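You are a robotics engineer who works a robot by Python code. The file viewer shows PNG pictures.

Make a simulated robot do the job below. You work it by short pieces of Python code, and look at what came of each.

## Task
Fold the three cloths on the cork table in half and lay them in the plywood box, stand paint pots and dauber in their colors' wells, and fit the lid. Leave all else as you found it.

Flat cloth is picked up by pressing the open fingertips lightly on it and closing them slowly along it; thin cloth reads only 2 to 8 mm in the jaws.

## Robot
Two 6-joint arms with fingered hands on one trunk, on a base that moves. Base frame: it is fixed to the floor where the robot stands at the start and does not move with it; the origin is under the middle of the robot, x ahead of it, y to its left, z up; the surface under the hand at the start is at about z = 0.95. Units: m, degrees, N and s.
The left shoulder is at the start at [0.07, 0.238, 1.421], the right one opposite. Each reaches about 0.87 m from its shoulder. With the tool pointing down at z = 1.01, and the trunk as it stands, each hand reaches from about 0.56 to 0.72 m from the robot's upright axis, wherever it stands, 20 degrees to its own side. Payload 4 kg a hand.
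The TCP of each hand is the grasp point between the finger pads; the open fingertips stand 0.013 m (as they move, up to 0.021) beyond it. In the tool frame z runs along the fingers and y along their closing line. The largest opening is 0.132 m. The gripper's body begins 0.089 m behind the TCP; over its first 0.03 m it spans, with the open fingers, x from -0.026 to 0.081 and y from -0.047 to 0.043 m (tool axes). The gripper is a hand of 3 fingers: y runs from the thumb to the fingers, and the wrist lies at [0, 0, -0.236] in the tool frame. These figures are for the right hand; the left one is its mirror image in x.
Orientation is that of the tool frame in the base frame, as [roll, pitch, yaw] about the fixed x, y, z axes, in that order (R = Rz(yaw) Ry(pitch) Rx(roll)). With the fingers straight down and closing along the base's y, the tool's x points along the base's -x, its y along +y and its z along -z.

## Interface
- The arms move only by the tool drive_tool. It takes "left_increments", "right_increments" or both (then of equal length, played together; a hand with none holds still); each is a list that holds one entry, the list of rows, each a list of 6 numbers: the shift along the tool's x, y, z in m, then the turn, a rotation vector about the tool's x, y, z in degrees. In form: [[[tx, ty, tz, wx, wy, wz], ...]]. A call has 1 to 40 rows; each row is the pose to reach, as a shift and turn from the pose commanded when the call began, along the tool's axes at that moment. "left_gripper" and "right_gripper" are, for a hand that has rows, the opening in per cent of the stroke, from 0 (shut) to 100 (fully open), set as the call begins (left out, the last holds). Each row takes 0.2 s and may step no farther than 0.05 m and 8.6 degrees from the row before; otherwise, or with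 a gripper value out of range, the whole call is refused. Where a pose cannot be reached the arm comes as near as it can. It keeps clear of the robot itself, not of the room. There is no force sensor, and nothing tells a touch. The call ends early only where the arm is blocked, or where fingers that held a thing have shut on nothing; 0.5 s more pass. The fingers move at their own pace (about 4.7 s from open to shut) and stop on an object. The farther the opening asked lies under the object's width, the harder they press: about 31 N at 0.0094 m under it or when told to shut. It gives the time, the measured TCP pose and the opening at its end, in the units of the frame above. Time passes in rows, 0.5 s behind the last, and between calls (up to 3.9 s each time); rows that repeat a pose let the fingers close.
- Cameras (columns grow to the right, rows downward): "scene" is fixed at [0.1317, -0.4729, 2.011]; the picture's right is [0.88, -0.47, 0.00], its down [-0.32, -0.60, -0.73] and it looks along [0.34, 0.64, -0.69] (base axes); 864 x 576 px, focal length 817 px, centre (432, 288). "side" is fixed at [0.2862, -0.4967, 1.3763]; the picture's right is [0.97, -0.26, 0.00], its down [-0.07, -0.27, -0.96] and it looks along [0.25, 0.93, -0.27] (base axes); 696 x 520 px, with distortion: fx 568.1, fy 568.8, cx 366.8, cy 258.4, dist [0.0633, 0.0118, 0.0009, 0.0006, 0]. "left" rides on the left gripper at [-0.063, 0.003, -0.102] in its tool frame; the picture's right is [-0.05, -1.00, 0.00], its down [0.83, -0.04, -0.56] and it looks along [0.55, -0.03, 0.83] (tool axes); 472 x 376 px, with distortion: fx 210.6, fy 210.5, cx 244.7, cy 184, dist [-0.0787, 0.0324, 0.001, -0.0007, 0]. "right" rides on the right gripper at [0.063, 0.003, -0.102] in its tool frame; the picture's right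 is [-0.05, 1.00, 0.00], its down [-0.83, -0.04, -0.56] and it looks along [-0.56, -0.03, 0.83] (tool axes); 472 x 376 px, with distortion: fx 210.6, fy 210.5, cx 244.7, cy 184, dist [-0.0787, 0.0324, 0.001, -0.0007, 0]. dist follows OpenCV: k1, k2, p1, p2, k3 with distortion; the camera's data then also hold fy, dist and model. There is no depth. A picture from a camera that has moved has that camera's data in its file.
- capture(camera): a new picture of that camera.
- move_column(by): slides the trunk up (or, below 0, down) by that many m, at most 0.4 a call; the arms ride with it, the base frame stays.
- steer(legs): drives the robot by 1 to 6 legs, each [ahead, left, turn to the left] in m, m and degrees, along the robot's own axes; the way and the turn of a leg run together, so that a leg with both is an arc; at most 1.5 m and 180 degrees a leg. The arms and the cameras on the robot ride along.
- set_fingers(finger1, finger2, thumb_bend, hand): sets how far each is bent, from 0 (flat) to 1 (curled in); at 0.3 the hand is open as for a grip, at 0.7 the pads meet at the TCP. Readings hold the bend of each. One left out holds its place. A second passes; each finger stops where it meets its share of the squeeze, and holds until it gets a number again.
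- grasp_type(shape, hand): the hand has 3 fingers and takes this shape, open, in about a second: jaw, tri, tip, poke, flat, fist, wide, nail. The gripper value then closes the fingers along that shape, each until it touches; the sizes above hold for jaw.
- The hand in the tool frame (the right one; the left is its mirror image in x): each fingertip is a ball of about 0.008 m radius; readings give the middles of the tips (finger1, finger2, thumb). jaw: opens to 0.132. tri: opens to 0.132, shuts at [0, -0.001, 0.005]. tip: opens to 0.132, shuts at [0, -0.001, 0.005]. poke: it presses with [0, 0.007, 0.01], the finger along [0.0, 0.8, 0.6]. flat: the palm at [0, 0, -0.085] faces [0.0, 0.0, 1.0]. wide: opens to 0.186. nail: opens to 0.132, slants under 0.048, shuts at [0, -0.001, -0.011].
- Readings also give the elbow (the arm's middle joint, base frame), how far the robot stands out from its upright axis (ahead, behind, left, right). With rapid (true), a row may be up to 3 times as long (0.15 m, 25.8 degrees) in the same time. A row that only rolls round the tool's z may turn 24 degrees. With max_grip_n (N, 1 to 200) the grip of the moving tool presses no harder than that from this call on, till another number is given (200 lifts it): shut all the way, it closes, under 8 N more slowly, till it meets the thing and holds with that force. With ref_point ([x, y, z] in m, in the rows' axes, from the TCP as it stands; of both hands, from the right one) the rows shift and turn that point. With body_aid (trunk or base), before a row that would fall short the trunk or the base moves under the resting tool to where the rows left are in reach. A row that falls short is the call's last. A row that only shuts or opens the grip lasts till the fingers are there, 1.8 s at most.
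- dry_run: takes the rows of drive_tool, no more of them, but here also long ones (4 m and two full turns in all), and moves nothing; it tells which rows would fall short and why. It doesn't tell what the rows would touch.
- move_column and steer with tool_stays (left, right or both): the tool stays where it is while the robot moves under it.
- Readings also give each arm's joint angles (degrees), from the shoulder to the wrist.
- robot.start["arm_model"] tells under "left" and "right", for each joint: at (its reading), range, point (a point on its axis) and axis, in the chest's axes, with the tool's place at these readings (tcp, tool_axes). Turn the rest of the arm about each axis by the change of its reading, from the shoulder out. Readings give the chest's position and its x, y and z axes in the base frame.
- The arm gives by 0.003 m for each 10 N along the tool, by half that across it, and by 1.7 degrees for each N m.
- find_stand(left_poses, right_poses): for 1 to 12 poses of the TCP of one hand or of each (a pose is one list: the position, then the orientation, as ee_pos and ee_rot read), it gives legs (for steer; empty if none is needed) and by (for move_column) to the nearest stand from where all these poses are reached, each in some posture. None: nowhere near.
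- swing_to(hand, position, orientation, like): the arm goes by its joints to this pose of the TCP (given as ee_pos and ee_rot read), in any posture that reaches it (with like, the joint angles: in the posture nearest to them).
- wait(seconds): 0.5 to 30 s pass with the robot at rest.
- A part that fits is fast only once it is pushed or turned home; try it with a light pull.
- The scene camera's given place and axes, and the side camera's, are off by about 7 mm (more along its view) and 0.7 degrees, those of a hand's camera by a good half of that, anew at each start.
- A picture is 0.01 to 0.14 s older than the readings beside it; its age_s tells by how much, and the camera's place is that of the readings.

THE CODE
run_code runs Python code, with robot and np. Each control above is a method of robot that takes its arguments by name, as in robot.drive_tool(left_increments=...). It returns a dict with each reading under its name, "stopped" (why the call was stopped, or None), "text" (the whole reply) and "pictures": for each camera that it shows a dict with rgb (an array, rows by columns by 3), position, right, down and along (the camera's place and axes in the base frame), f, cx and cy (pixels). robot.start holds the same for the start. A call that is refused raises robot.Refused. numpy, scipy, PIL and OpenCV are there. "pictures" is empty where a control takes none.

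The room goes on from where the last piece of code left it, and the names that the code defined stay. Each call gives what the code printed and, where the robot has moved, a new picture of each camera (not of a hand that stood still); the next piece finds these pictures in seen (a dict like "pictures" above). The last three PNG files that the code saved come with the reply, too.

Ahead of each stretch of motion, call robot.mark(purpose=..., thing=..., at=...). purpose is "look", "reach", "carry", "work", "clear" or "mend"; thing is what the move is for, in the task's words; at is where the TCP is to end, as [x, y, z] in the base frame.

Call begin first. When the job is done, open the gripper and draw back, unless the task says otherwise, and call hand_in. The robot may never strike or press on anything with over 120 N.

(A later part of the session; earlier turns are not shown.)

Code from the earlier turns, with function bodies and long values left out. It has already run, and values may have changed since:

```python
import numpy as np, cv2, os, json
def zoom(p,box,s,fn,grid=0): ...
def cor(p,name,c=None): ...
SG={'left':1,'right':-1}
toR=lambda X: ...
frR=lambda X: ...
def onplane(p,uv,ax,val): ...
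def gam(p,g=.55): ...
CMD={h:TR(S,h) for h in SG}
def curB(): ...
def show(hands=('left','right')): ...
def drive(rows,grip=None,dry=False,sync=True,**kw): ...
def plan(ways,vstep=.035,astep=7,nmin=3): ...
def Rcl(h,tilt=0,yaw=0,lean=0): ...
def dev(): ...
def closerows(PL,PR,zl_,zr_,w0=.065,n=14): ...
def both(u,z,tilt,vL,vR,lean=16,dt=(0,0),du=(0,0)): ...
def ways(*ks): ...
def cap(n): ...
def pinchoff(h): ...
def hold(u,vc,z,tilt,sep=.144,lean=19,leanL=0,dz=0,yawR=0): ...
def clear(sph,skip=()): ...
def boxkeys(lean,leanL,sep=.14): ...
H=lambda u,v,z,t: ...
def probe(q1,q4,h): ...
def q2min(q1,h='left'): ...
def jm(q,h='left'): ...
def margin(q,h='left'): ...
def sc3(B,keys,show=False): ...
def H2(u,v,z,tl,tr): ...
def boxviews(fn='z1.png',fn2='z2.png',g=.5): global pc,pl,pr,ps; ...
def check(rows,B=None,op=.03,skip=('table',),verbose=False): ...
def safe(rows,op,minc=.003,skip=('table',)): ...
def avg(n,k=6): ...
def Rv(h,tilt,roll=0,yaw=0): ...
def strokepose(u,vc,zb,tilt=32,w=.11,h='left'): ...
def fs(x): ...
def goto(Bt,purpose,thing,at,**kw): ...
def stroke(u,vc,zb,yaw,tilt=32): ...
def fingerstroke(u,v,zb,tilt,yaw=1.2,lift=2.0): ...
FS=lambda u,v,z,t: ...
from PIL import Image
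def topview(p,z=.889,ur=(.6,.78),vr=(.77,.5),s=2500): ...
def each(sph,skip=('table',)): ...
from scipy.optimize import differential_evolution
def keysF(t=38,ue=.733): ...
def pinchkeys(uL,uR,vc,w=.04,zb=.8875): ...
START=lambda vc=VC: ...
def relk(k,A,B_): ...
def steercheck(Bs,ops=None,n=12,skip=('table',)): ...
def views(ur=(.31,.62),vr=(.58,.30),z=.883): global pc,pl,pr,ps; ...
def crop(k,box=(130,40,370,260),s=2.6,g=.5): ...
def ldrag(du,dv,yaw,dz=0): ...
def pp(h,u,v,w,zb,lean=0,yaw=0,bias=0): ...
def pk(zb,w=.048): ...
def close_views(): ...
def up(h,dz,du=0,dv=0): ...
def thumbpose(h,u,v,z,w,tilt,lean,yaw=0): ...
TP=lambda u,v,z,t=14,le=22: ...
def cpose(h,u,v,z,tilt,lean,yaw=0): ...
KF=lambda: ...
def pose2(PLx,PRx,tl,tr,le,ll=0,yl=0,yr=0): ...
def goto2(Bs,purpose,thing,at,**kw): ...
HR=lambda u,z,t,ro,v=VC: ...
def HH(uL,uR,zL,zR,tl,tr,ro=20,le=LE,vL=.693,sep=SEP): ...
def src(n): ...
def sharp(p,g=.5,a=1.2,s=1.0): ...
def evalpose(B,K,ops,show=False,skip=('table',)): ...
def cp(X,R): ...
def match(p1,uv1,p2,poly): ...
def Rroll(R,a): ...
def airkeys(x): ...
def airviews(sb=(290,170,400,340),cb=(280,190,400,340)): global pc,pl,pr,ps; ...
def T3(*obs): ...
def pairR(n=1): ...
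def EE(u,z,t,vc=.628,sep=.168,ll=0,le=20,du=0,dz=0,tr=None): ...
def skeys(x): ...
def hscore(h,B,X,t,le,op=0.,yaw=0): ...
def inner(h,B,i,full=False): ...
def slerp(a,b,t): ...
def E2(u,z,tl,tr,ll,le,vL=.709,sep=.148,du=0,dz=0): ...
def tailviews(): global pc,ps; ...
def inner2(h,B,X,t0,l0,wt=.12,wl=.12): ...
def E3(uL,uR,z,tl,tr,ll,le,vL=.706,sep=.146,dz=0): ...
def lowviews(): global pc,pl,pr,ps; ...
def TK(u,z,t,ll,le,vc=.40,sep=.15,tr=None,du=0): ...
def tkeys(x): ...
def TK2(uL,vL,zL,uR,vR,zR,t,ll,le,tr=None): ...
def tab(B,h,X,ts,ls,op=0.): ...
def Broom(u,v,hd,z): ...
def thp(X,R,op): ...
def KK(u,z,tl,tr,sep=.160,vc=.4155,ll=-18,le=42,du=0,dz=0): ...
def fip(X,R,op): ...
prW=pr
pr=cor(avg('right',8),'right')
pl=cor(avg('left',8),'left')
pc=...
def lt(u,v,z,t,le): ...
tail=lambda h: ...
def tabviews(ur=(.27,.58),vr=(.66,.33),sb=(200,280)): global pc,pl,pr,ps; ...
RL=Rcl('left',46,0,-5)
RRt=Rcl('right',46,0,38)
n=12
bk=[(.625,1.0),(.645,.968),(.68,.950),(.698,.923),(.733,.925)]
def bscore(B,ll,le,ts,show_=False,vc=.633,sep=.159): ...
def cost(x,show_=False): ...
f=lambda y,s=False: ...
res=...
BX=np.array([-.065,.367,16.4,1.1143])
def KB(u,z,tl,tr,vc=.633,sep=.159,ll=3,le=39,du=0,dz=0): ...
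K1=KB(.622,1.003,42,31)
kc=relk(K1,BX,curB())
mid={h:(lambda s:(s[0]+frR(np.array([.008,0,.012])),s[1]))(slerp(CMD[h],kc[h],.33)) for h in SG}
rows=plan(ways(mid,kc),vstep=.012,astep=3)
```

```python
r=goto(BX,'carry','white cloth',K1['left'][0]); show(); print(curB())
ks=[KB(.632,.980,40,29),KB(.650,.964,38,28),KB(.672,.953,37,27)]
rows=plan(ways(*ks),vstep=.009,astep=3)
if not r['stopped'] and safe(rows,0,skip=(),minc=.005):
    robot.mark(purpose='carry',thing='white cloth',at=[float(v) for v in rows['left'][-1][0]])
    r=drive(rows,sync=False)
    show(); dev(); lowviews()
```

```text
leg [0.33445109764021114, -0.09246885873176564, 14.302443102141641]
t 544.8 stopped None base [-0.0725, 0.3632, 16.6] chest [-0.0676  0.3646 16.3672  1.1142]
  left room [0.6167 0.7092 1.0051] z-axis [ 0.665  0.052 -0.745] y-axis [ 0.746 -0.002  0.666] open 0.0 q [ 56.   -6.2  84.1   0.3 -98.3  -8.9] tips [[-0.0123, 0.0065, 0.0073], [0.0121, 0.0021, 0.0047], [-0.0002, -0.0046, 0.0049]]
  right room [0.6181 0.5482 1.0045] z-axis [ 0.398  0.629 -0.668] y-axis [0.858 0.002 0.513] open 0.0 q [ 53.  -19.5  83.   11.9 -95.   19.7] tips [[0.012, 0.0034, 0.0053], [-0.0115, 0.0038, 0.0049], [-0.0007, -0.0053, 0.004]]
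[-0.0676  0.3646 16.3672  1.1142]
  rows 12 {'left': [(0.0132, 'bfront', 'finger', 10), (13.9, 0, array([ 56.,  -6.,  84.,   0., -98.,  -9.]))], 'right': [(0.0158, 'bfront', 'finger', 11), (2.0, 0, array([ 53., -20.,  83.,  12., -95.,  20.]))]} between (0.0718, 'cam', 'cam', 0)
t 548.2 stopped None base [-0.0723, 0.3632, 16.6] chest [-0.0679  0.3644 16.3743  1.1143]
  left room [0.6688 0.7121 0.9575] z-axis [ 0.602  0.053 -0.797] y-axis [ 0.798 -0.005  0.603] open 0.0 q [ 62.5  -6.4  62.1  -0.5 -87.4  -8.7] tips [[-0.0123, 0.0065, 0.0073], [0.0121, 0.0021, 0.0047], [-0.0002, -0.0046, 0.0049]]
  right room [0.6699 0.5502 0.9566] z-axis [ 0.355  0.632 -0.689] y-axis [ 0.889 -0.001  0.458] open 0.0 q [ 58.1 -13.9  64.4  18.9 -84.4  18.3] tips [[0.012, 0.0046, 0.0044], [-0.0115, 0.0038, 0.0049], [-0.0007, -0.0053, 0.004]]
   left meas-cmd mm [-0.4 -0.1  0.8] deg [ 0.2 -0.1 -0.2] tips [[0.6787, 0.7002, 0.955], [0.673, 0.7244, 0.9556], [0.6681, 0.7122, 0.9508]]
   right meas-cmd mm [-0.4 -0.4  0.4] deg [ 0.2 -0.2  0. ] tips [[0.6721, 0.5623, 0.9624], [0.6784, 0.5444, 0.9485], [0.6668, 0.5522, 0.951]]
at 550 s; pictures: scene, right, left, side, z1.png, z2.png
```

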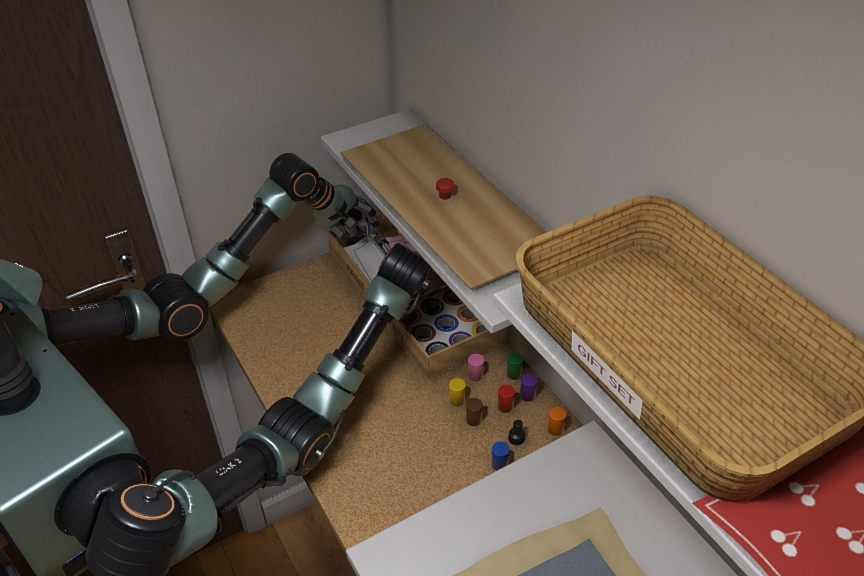

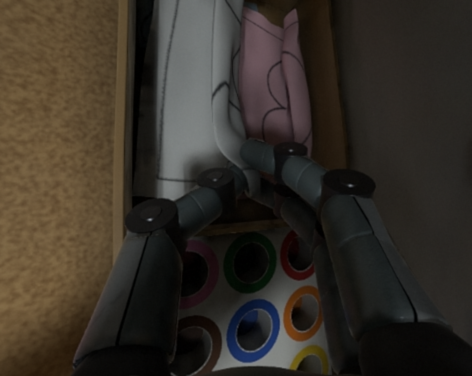

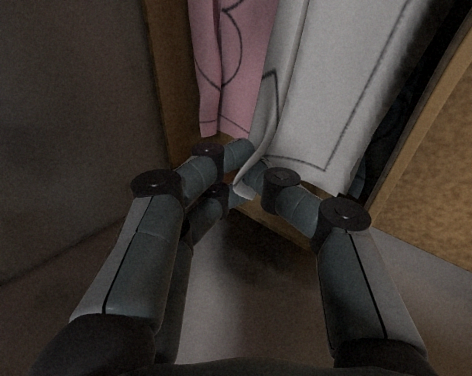

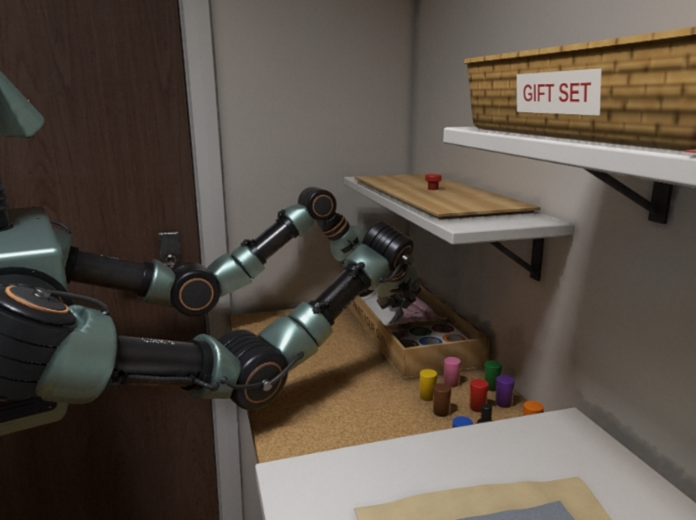

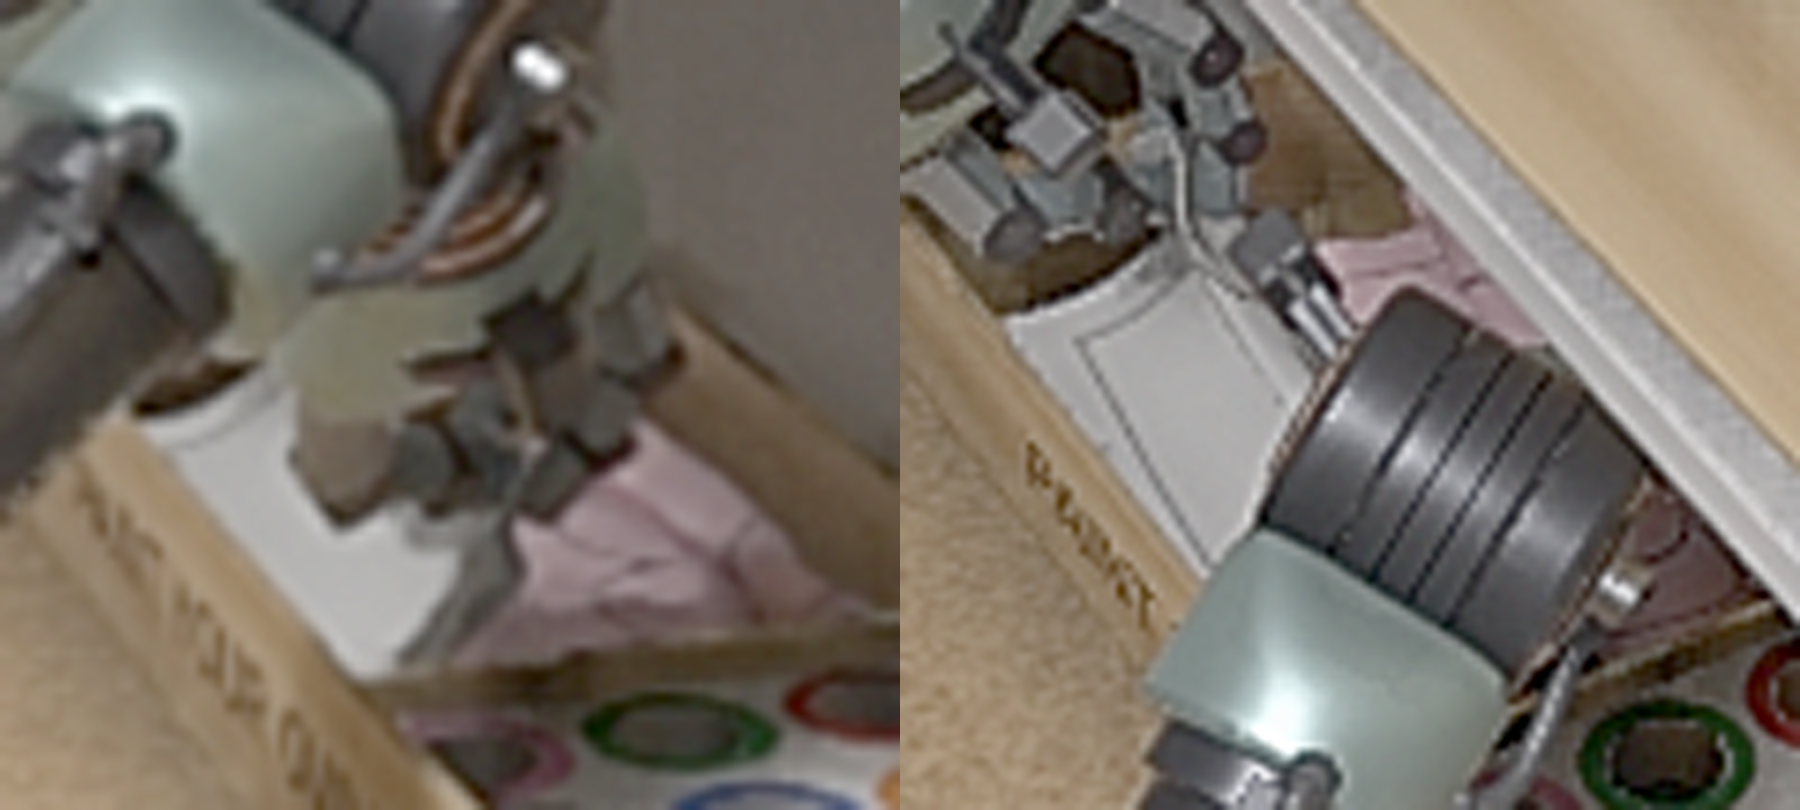

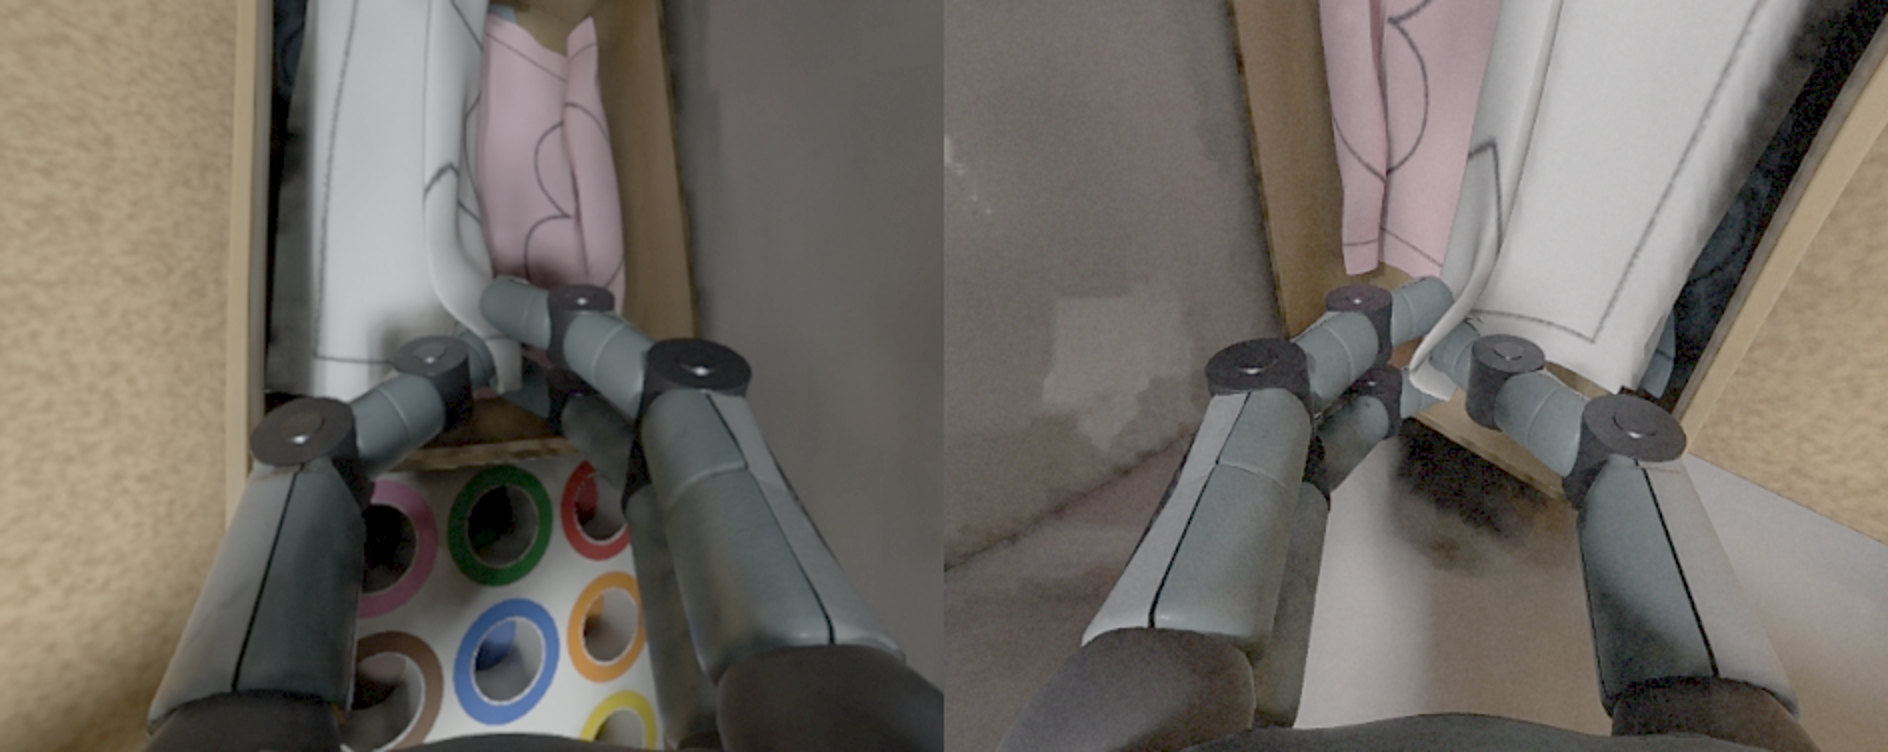

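```python
print('L border',T3((pl,(325.5,170)),(pc,(354,250))),'R border',onplane(pr,(158,178),2,.90))
ks=[KB(.686,.940,36,27),KB(.697,.925,34,26),KB(.704,.918,32,25,dz=-.004)]
rows=plan(ways(*ks),vstep=.007,astep=3)
if safe(rows,0,skip=(),minc=.002):
    robot.mark(purpose='carry',thing='white cloth',at=[float(v) for v in rows['left'][-1][0]])
    r=drive(rows,sync=False)
    show(); dev(); lowviews()
```

```text
L border (array([0.6394, 0.7213, 0.9039]), np.float64(0.8)) R border [0.6242 0.5551 0.9   ]
  rows 11 {'left': [(0.0068, 'bfront', 'finger', 4), (15.1, 0, array([ 62.,  -6.,  61.,  -0., -87.,  -8.]))], 'right': [(0.0057, 'bdiv', 'finger', 10), (8.5, 0, array([ 58., -14.,  64.,  19., -84.,  18.]))]} between (0.0716, 'cam', 'cam', 6)
t 553.0 stopped None base [-0.0723, 0.3632, 16.6] chest [-0.0676  0.3644 16.3743  1.1143]
  left room [0.7017 0.7122 0.9205] z-axis [ 0.529  0.054 -0.847] y-axis [0.848 0.001 0.529] open 0.0 q [ 73.4  -6.4  35.1  -0.6 -76.2  -7.4] tips [[-0.0123, 0.0065, 0.0073], [0.0121, 0.0021, 0.0047], [-0.0002, -0.0046, 0.0049]]
  right room [0.7016 0.5506 0.9235] z-axis [ 0.33   0.63  -0.703] y-axis [0.905 0.001 0.426] open 0.0 q [ 63.5 -11.3  48.4  22.8 -76.2  15. ] tips [[0.012, 0.0046, 0.0044], [-0.0115, 0.0038, 0.0049], [-0.0007, -0.0053, 0.004]]
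   left meas-cmd mm [ 0.2 -0.   0.6] deg [0.1 0.  0.1] tips [[0.7115, 0.7004, 0.9172], [0.7056, 0.7246, 0.9182], [0.7004, 0.7123, 0.9139]]
   right meas-cmd mm [-0.9 -0.   0.3] deg [-0.  -0.2  0.1] tips [[0.704, 0.5627, 0.9292], [0.7097, 0.5448, 0.9151], [0.6983, 0.5526, 0.918]]
at 554 s; pictures: scene, right, left, side, z1.png, z2.png
```

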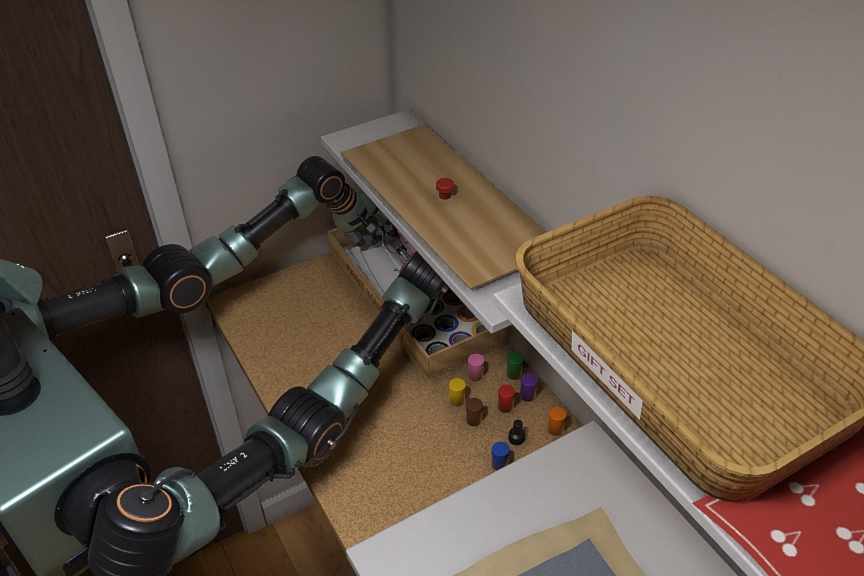

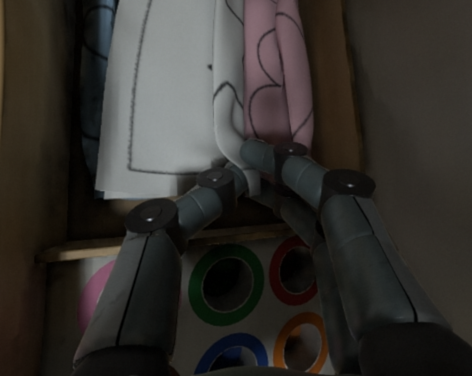

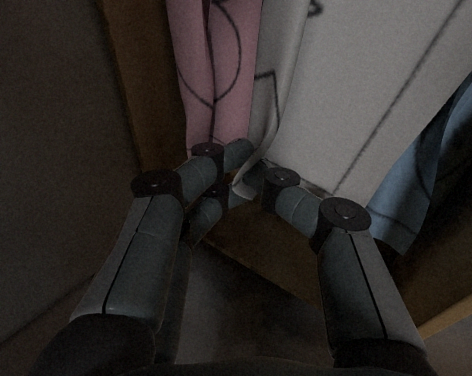

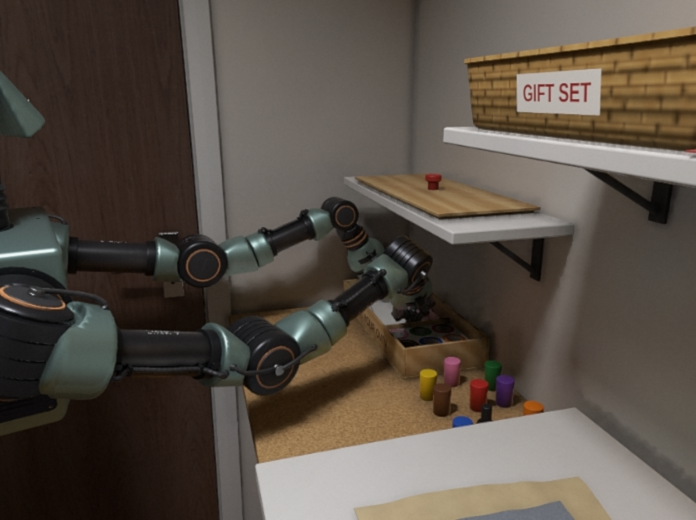

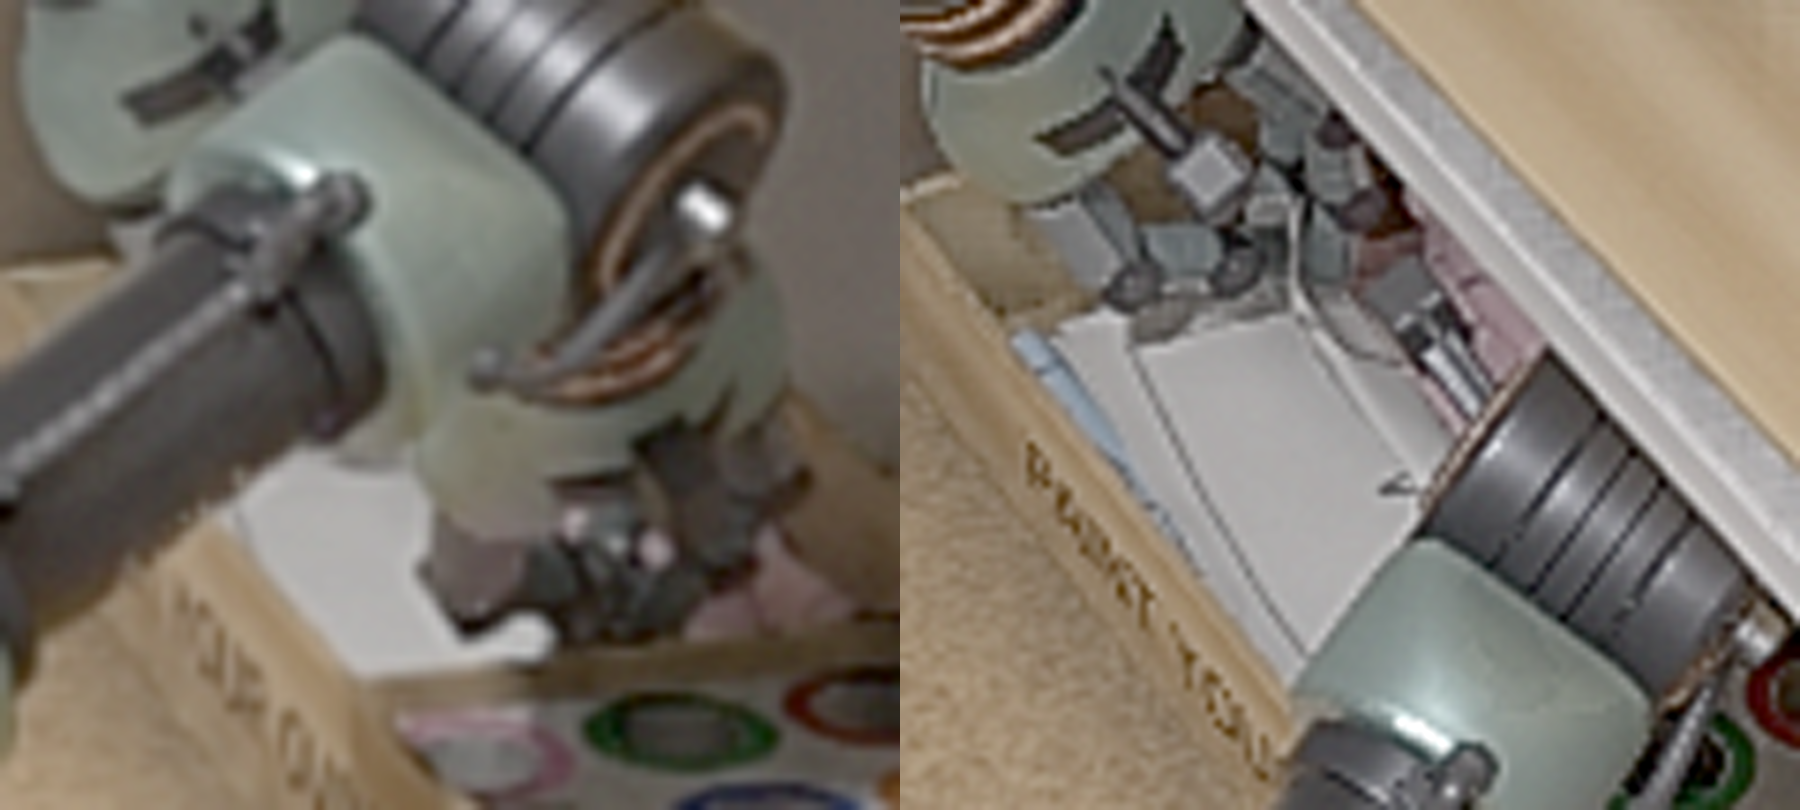

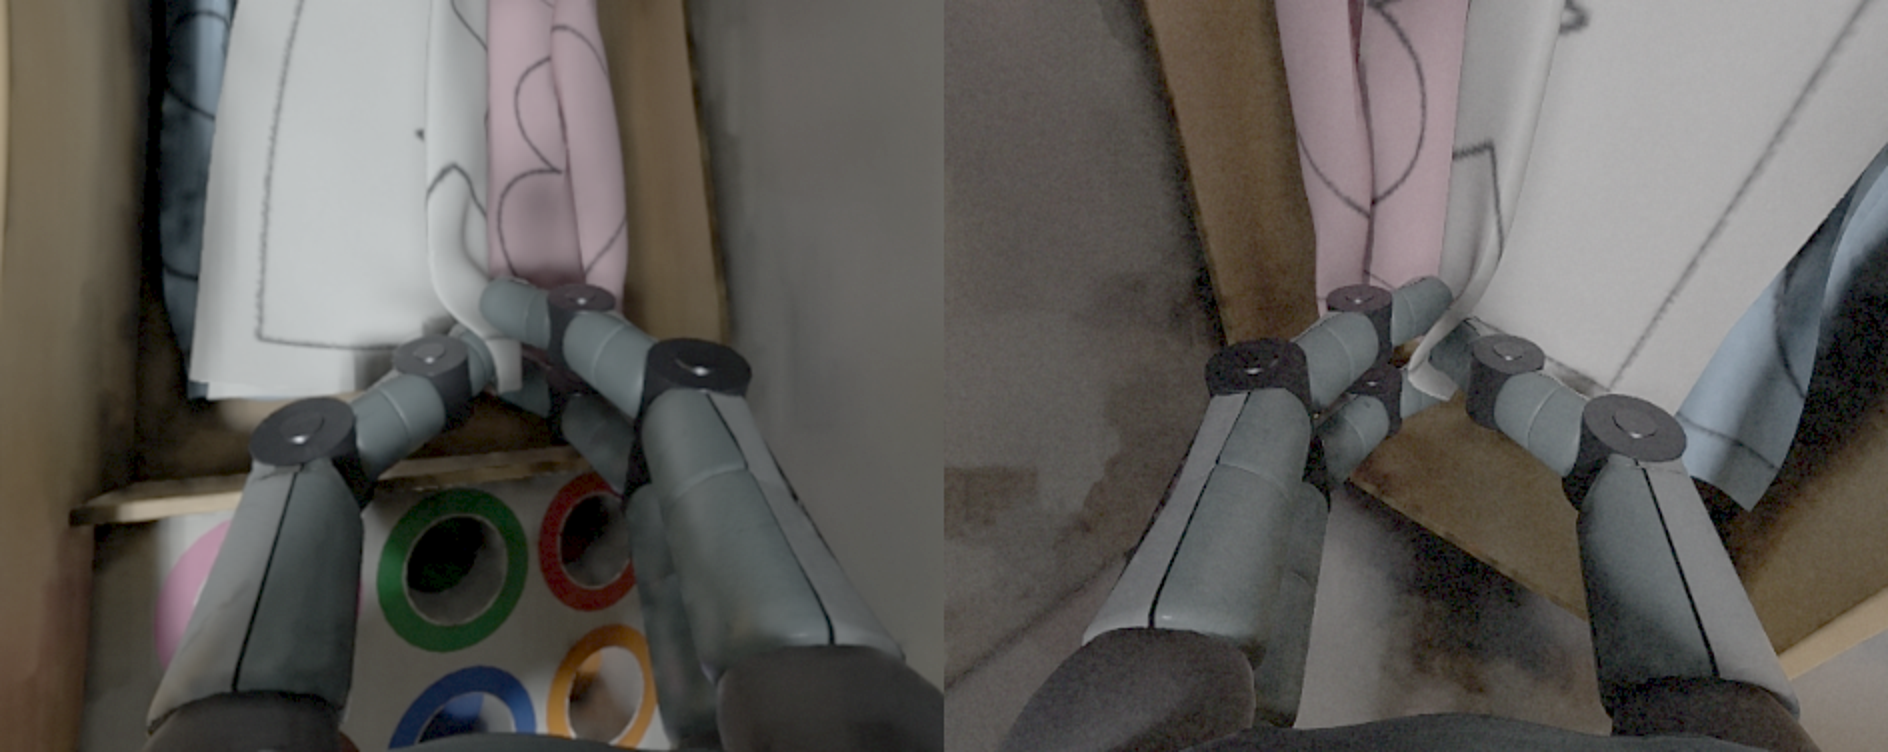

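```python
ks=[KB(.706,.921,33,26,dz=-.004),KB(.721,.924,37,28,dz=-.003),KB(.734,.928,41,31,dz=-.002),KB(.734,.948,47,38,sep=.16,ll=4),KB(.695,.975,52,43,sep=.16,ll=5)]
r0=plan(ways(ks[0]),nmin=3)
sv=dict(CMD)
for h in SG: CMD[h]=ks[0][h]
r1=plan(ways(*ks[1:3]),vstep=.007,astep=3)
for h in SG: CMD[h]=ks[2][h]
r2=plan(ways(*ks[3:]),vstep=.012,astep=4)
CMD.update(sv)
rows={h:r0[h]+r1[h]+r2[h] for h in SG}
if safe(rows,.02,skip=(),minc=.002):
    robot.mark(purpose='clear',thing='white cloth',at=[float(v) for v in rows['left'][-1][0]])
    r=drive(rows,grip={'left':.02,'right':.02},sync=False)
    show(); lowviews()
```

```text
rows 19 {'left': [(0.0119, 'bback', 'tip', 9), (12.8, 18, array([ 56.,  -7.,  71.,  -1., -74.,  -8.]))], 'right': [(0.0044, 'bdiv', 'finger', 0), (6.1, 18, array([ 54., -16.,  71.,  14., -75.,   9.]))]} between (0.0696, 'cam', 'cam', 18)
t 559.6 stopped None base [-0.0723, 0.3632, 16.6] chest [-0.0679  0.3643 16.3743  1.1143]
  left room [0.6912 0.7128 0.9795] z-axis [ 0.783  0.091 -0.615] y-axis [0.617 0.003 0.787] open 0.0218 q [ 56.1  -7.3  70.6  -1.5 -74.7  -7.6] tips [[-0.0124, 0.0174, 0.0051], [0.0118, 0.0178, 0.0048], [0.0007, -0.0195, 0.0036]]
  right room [0.6916 0.5497 0.9777] z-axis [ 0.531  0.626 -0.571] y-axis [ 0.733 -0.001  0.681] open 0.0211 q [ 53.9 -15.7  71.   13.4 -75.2   9.4] tips [[0.0129, 0.0177, 0.005], [-0.0121, 0.0179, 0.0044], [-0.0005, -0.0191, 0.0039]]
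at 560 s; pictures: scene, right, left, side, z1.png, z2.png
```

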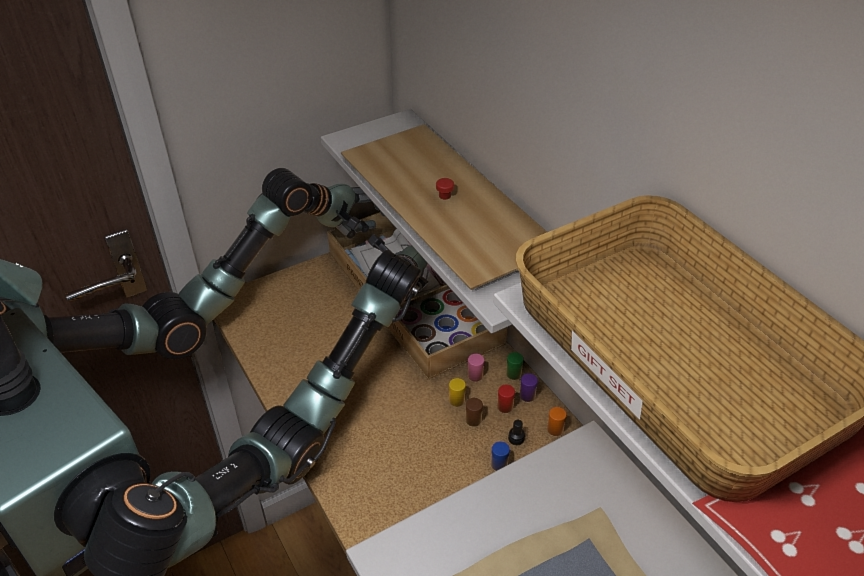

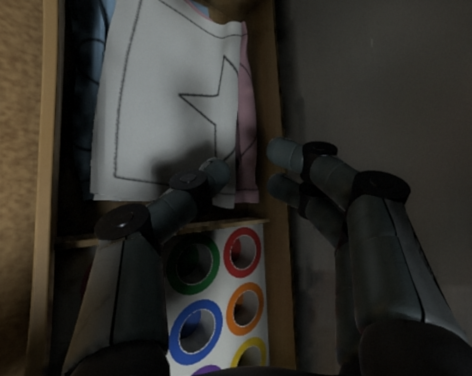

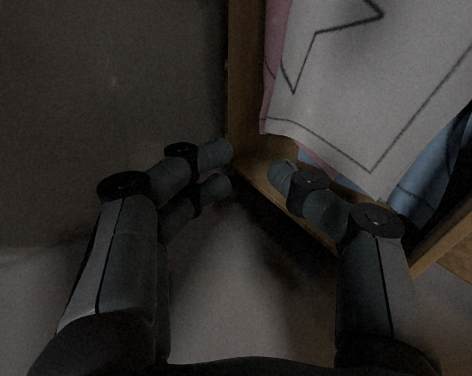

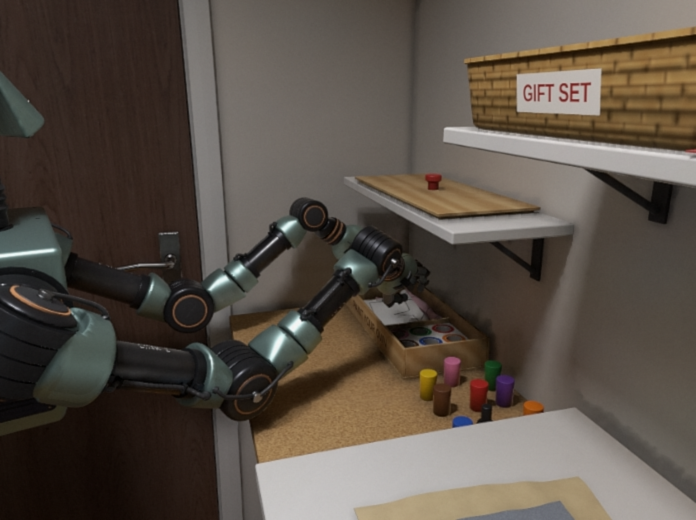

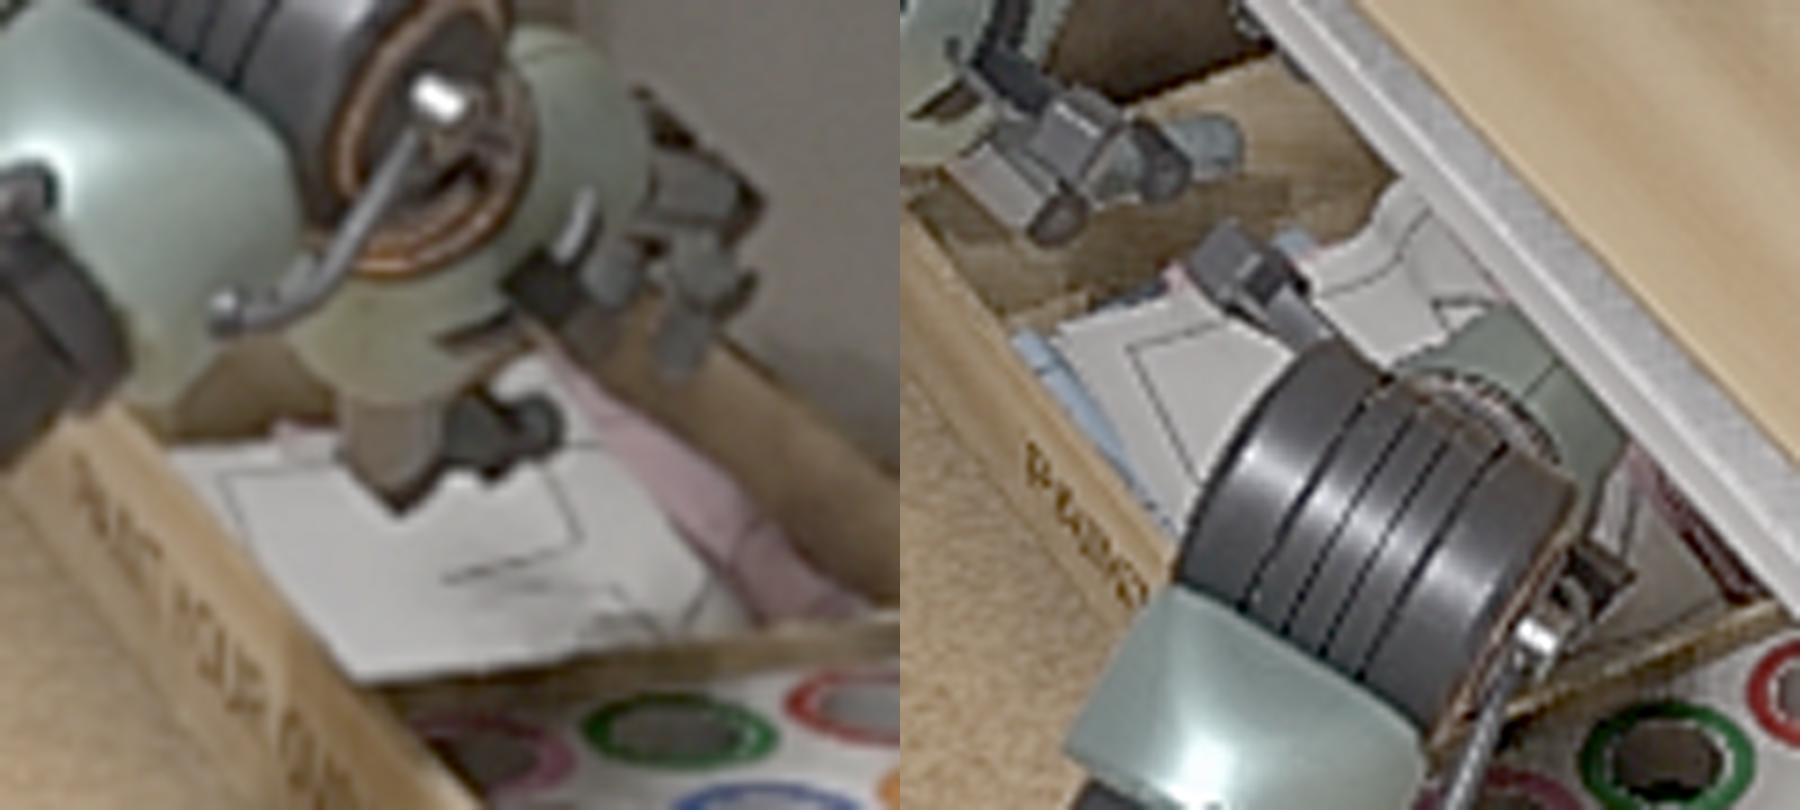

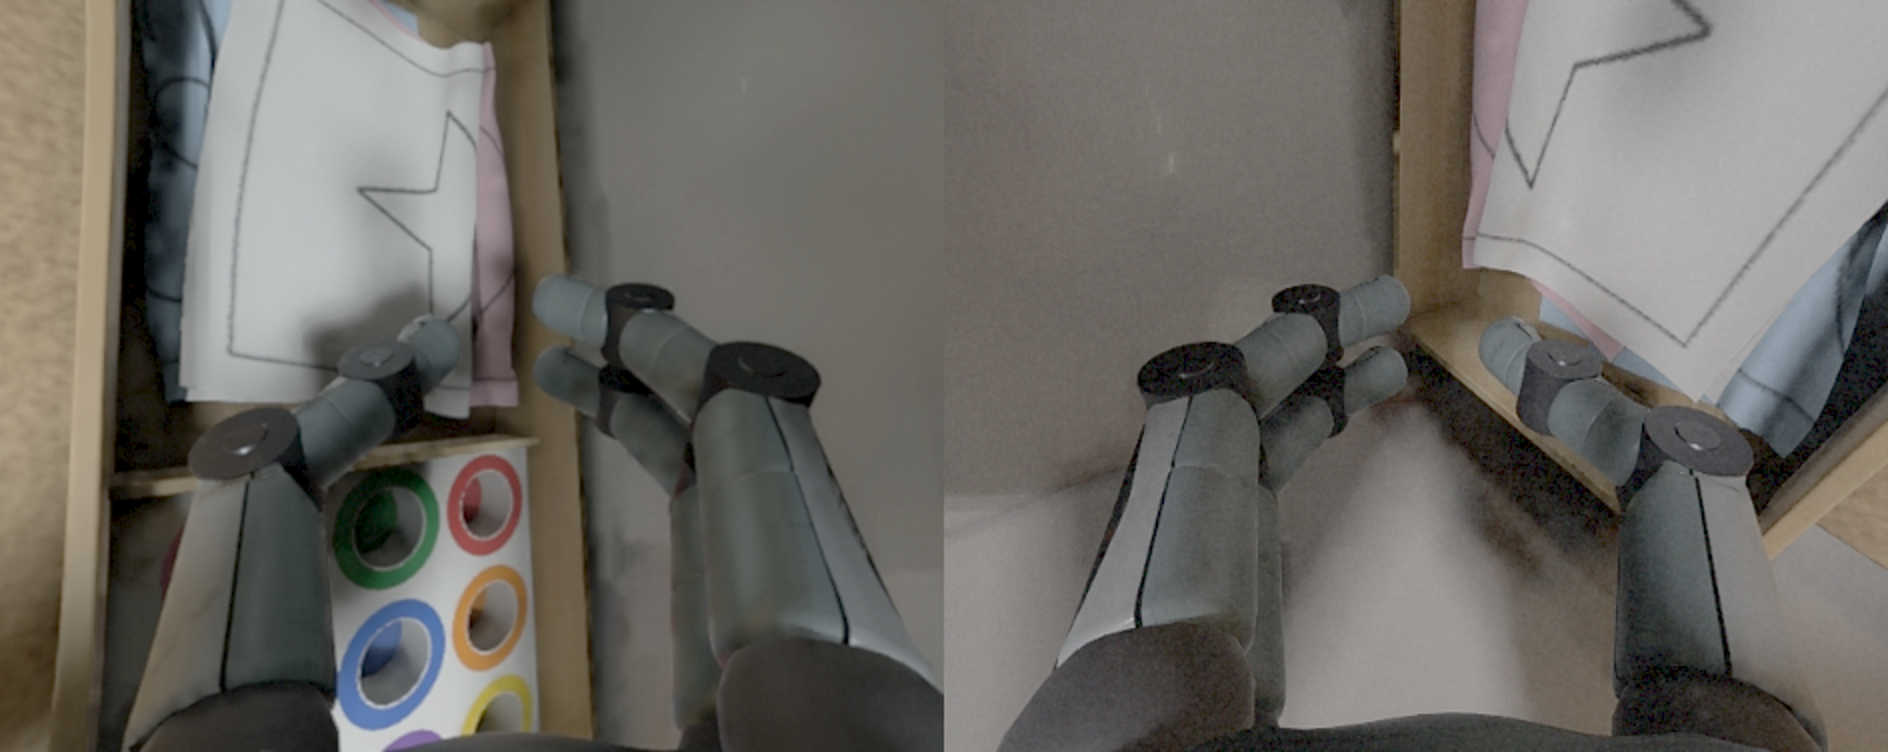

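```python
pr2=cor(avg('right',8),'right')
a=topview(gam(prW,.55),z=.9108,ur=(.595,.785),vr=(.53,.34),s=4800); b=topview(gam(pr2,.5),z=.9108,ur=(.595,.785),vr=(.53,.34),s=4800)
Image.fromarray(np.hstack([a,b])).save('z1.png')
zoom(gam(prW,.55),(150,190,350,376),6,'z2.png',10)
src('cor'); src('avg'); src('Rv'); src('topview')
```

```text
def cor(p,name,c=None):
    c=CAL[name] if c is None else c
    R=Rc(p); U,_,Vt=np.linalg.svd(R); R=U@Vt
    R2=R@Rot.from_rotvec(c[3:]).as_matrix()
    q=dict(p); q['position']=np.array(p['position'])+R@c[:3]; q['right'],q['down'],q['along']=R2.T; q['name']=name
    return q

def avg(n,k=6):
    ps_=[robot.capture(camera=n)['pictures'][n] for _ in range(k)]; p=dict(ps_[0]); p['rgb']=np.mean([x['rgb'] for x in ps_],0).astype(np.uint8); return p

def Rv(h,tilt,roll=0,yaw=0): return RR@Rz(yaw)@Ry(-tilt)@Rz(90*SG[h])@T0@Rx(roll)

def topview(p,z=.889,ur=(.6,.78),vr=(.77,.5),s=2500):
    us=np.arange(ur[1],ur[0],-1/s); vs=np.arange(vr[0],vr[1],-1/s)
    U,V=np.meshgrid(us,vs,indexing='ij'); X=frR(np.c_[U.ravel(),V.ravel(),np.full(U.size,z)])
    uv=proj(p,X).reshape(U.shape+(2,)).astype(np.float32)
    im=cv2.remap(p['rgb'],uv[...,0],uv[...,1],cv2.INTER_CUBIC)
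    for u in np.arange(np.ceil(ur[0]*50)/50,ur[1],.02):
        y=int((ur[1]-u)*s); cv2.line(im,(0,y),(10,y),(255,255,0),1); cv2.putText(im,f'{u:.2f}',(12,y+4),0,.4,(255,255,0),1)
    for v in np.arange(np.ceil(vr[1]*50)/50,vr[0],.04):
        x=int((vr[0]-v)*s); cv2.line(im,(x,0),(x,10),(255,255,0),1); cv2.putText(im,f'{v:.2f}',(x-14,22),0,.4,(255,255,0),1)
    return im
at 560 s; pictures: z1.png, z2.png
```

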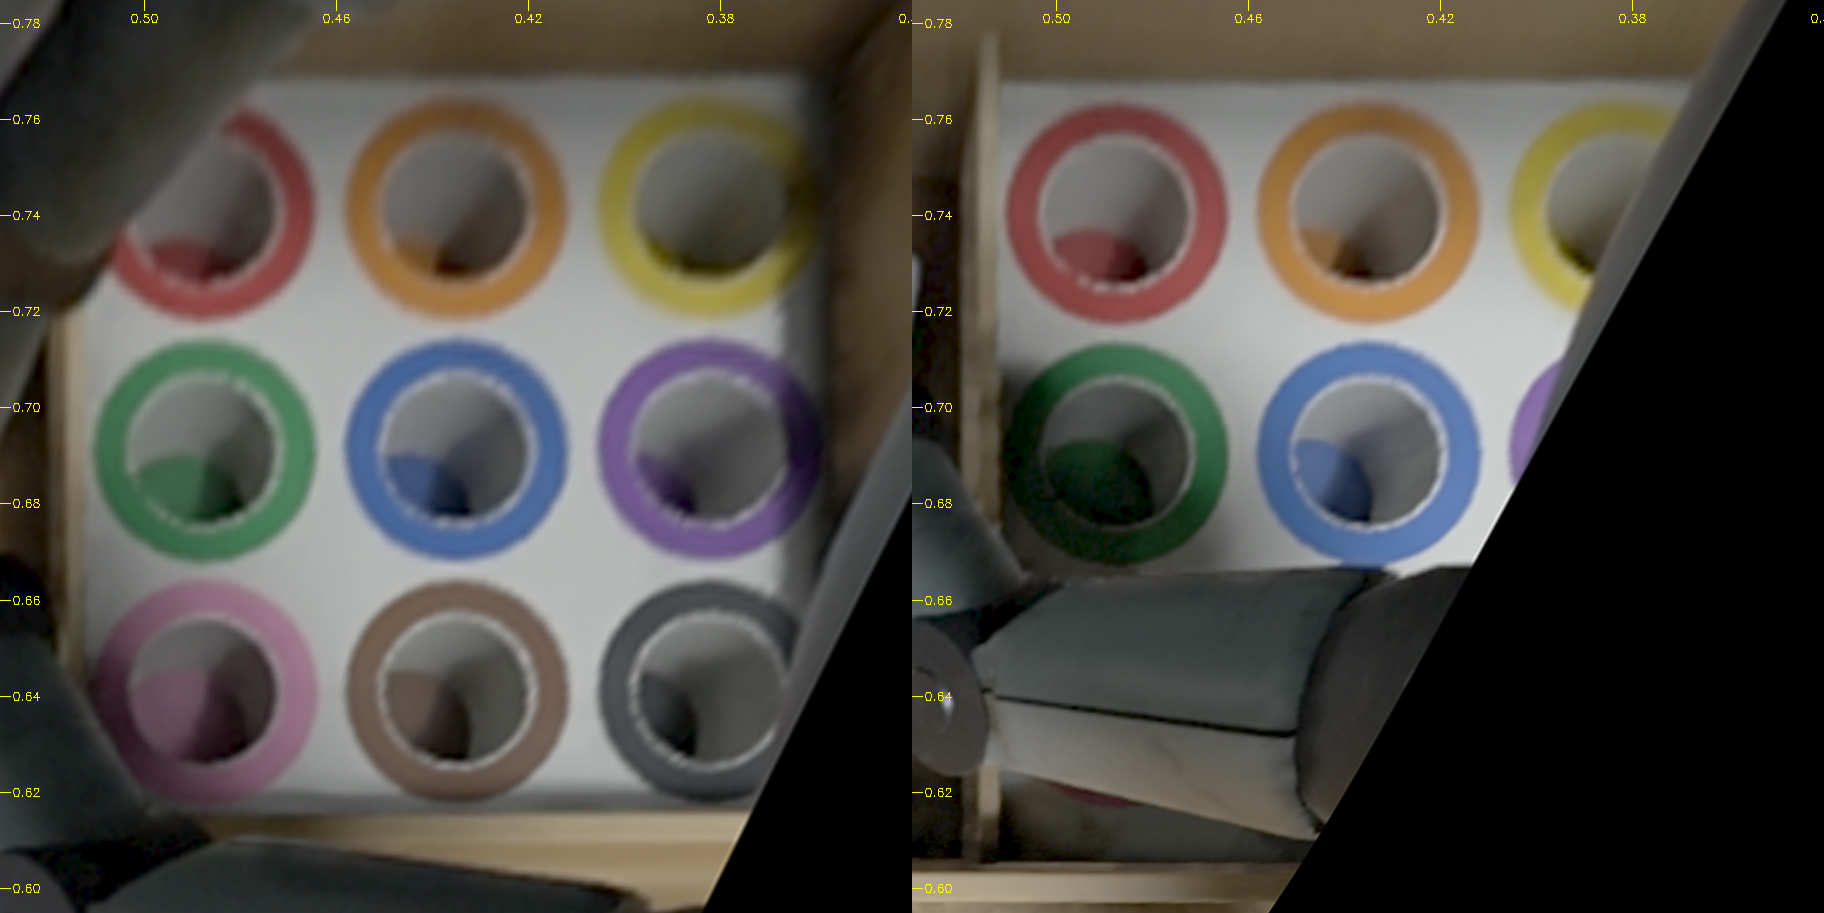

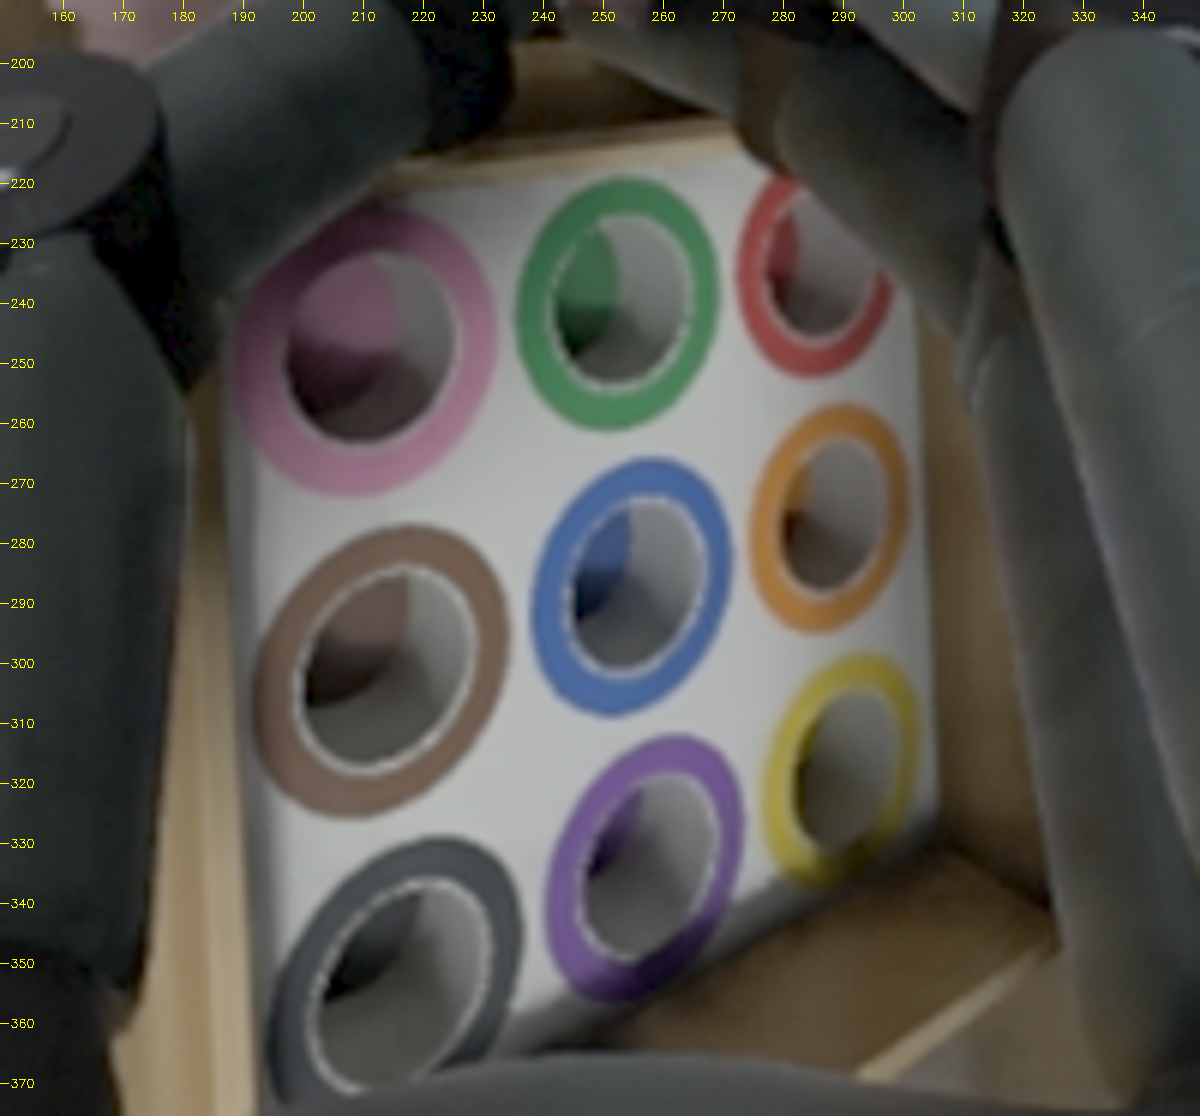

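```python
for uv in [(306,328),(290,337.5),(270,348.5),(240,364.5)]: print('plate edge',onplane(prW,uv,2,.9108).round(4))
for uv in [(322,346),(305,359),(292,368)]: print('rim inner',onplane(prW,uv,2,.943).round(4))
for uv in [(324,349),(297,369.5)]: print('rim outer',onplane(prW,uv,2,.943).round(4))
for uv in [(189,330),(191,370),(184,330),(186,370)]: print('front rim',onplane(prW,uv,2,.943).round(4))
pc=cor(avg('scene',12),'scene'); ps=cor(avg('side',12),'side')
zoom(sharp(pc,.7,.7),(410,320,590,480),6,'z1.png',10); zoom(sharp(ps,.7,.7),(390,330,560,435),9,'z2.png',10)
a=topview(sharp(pc,.7,.7),z=.9285,ur=(.58,.79),vr=(.40,.10),s=4000); Image.fromarray(a).save('z3.png')
```

```text
plate edge [0.7692 0.3586 0.9108]
plate edge [0.7398 0.3582 0.9108]
plate edge [0.7077 0.3586 0.9108]
plate edge [0.667  0.3595 0.9108]
rim inner [0.7597 0.3571 0.943 ]
rim inner [0.7303 0.3559 0.943 ]
rim inner [0.7105 0.3559 0.943 ]
rim outer [0.7631 0.3521 0.943 ]
rim outer [0.7176 0.3509 0.943 ]
front rim [0.6052 0.4362 0.943 ]
front rim [0.6054 0.4053 0.943 ]
front rim [0.6014 0.4376 0.943 ]
front rim [0.6016 0.4072 0.943 ]
at 560 s; pictures: z1.png, z2.png, z3.png
```

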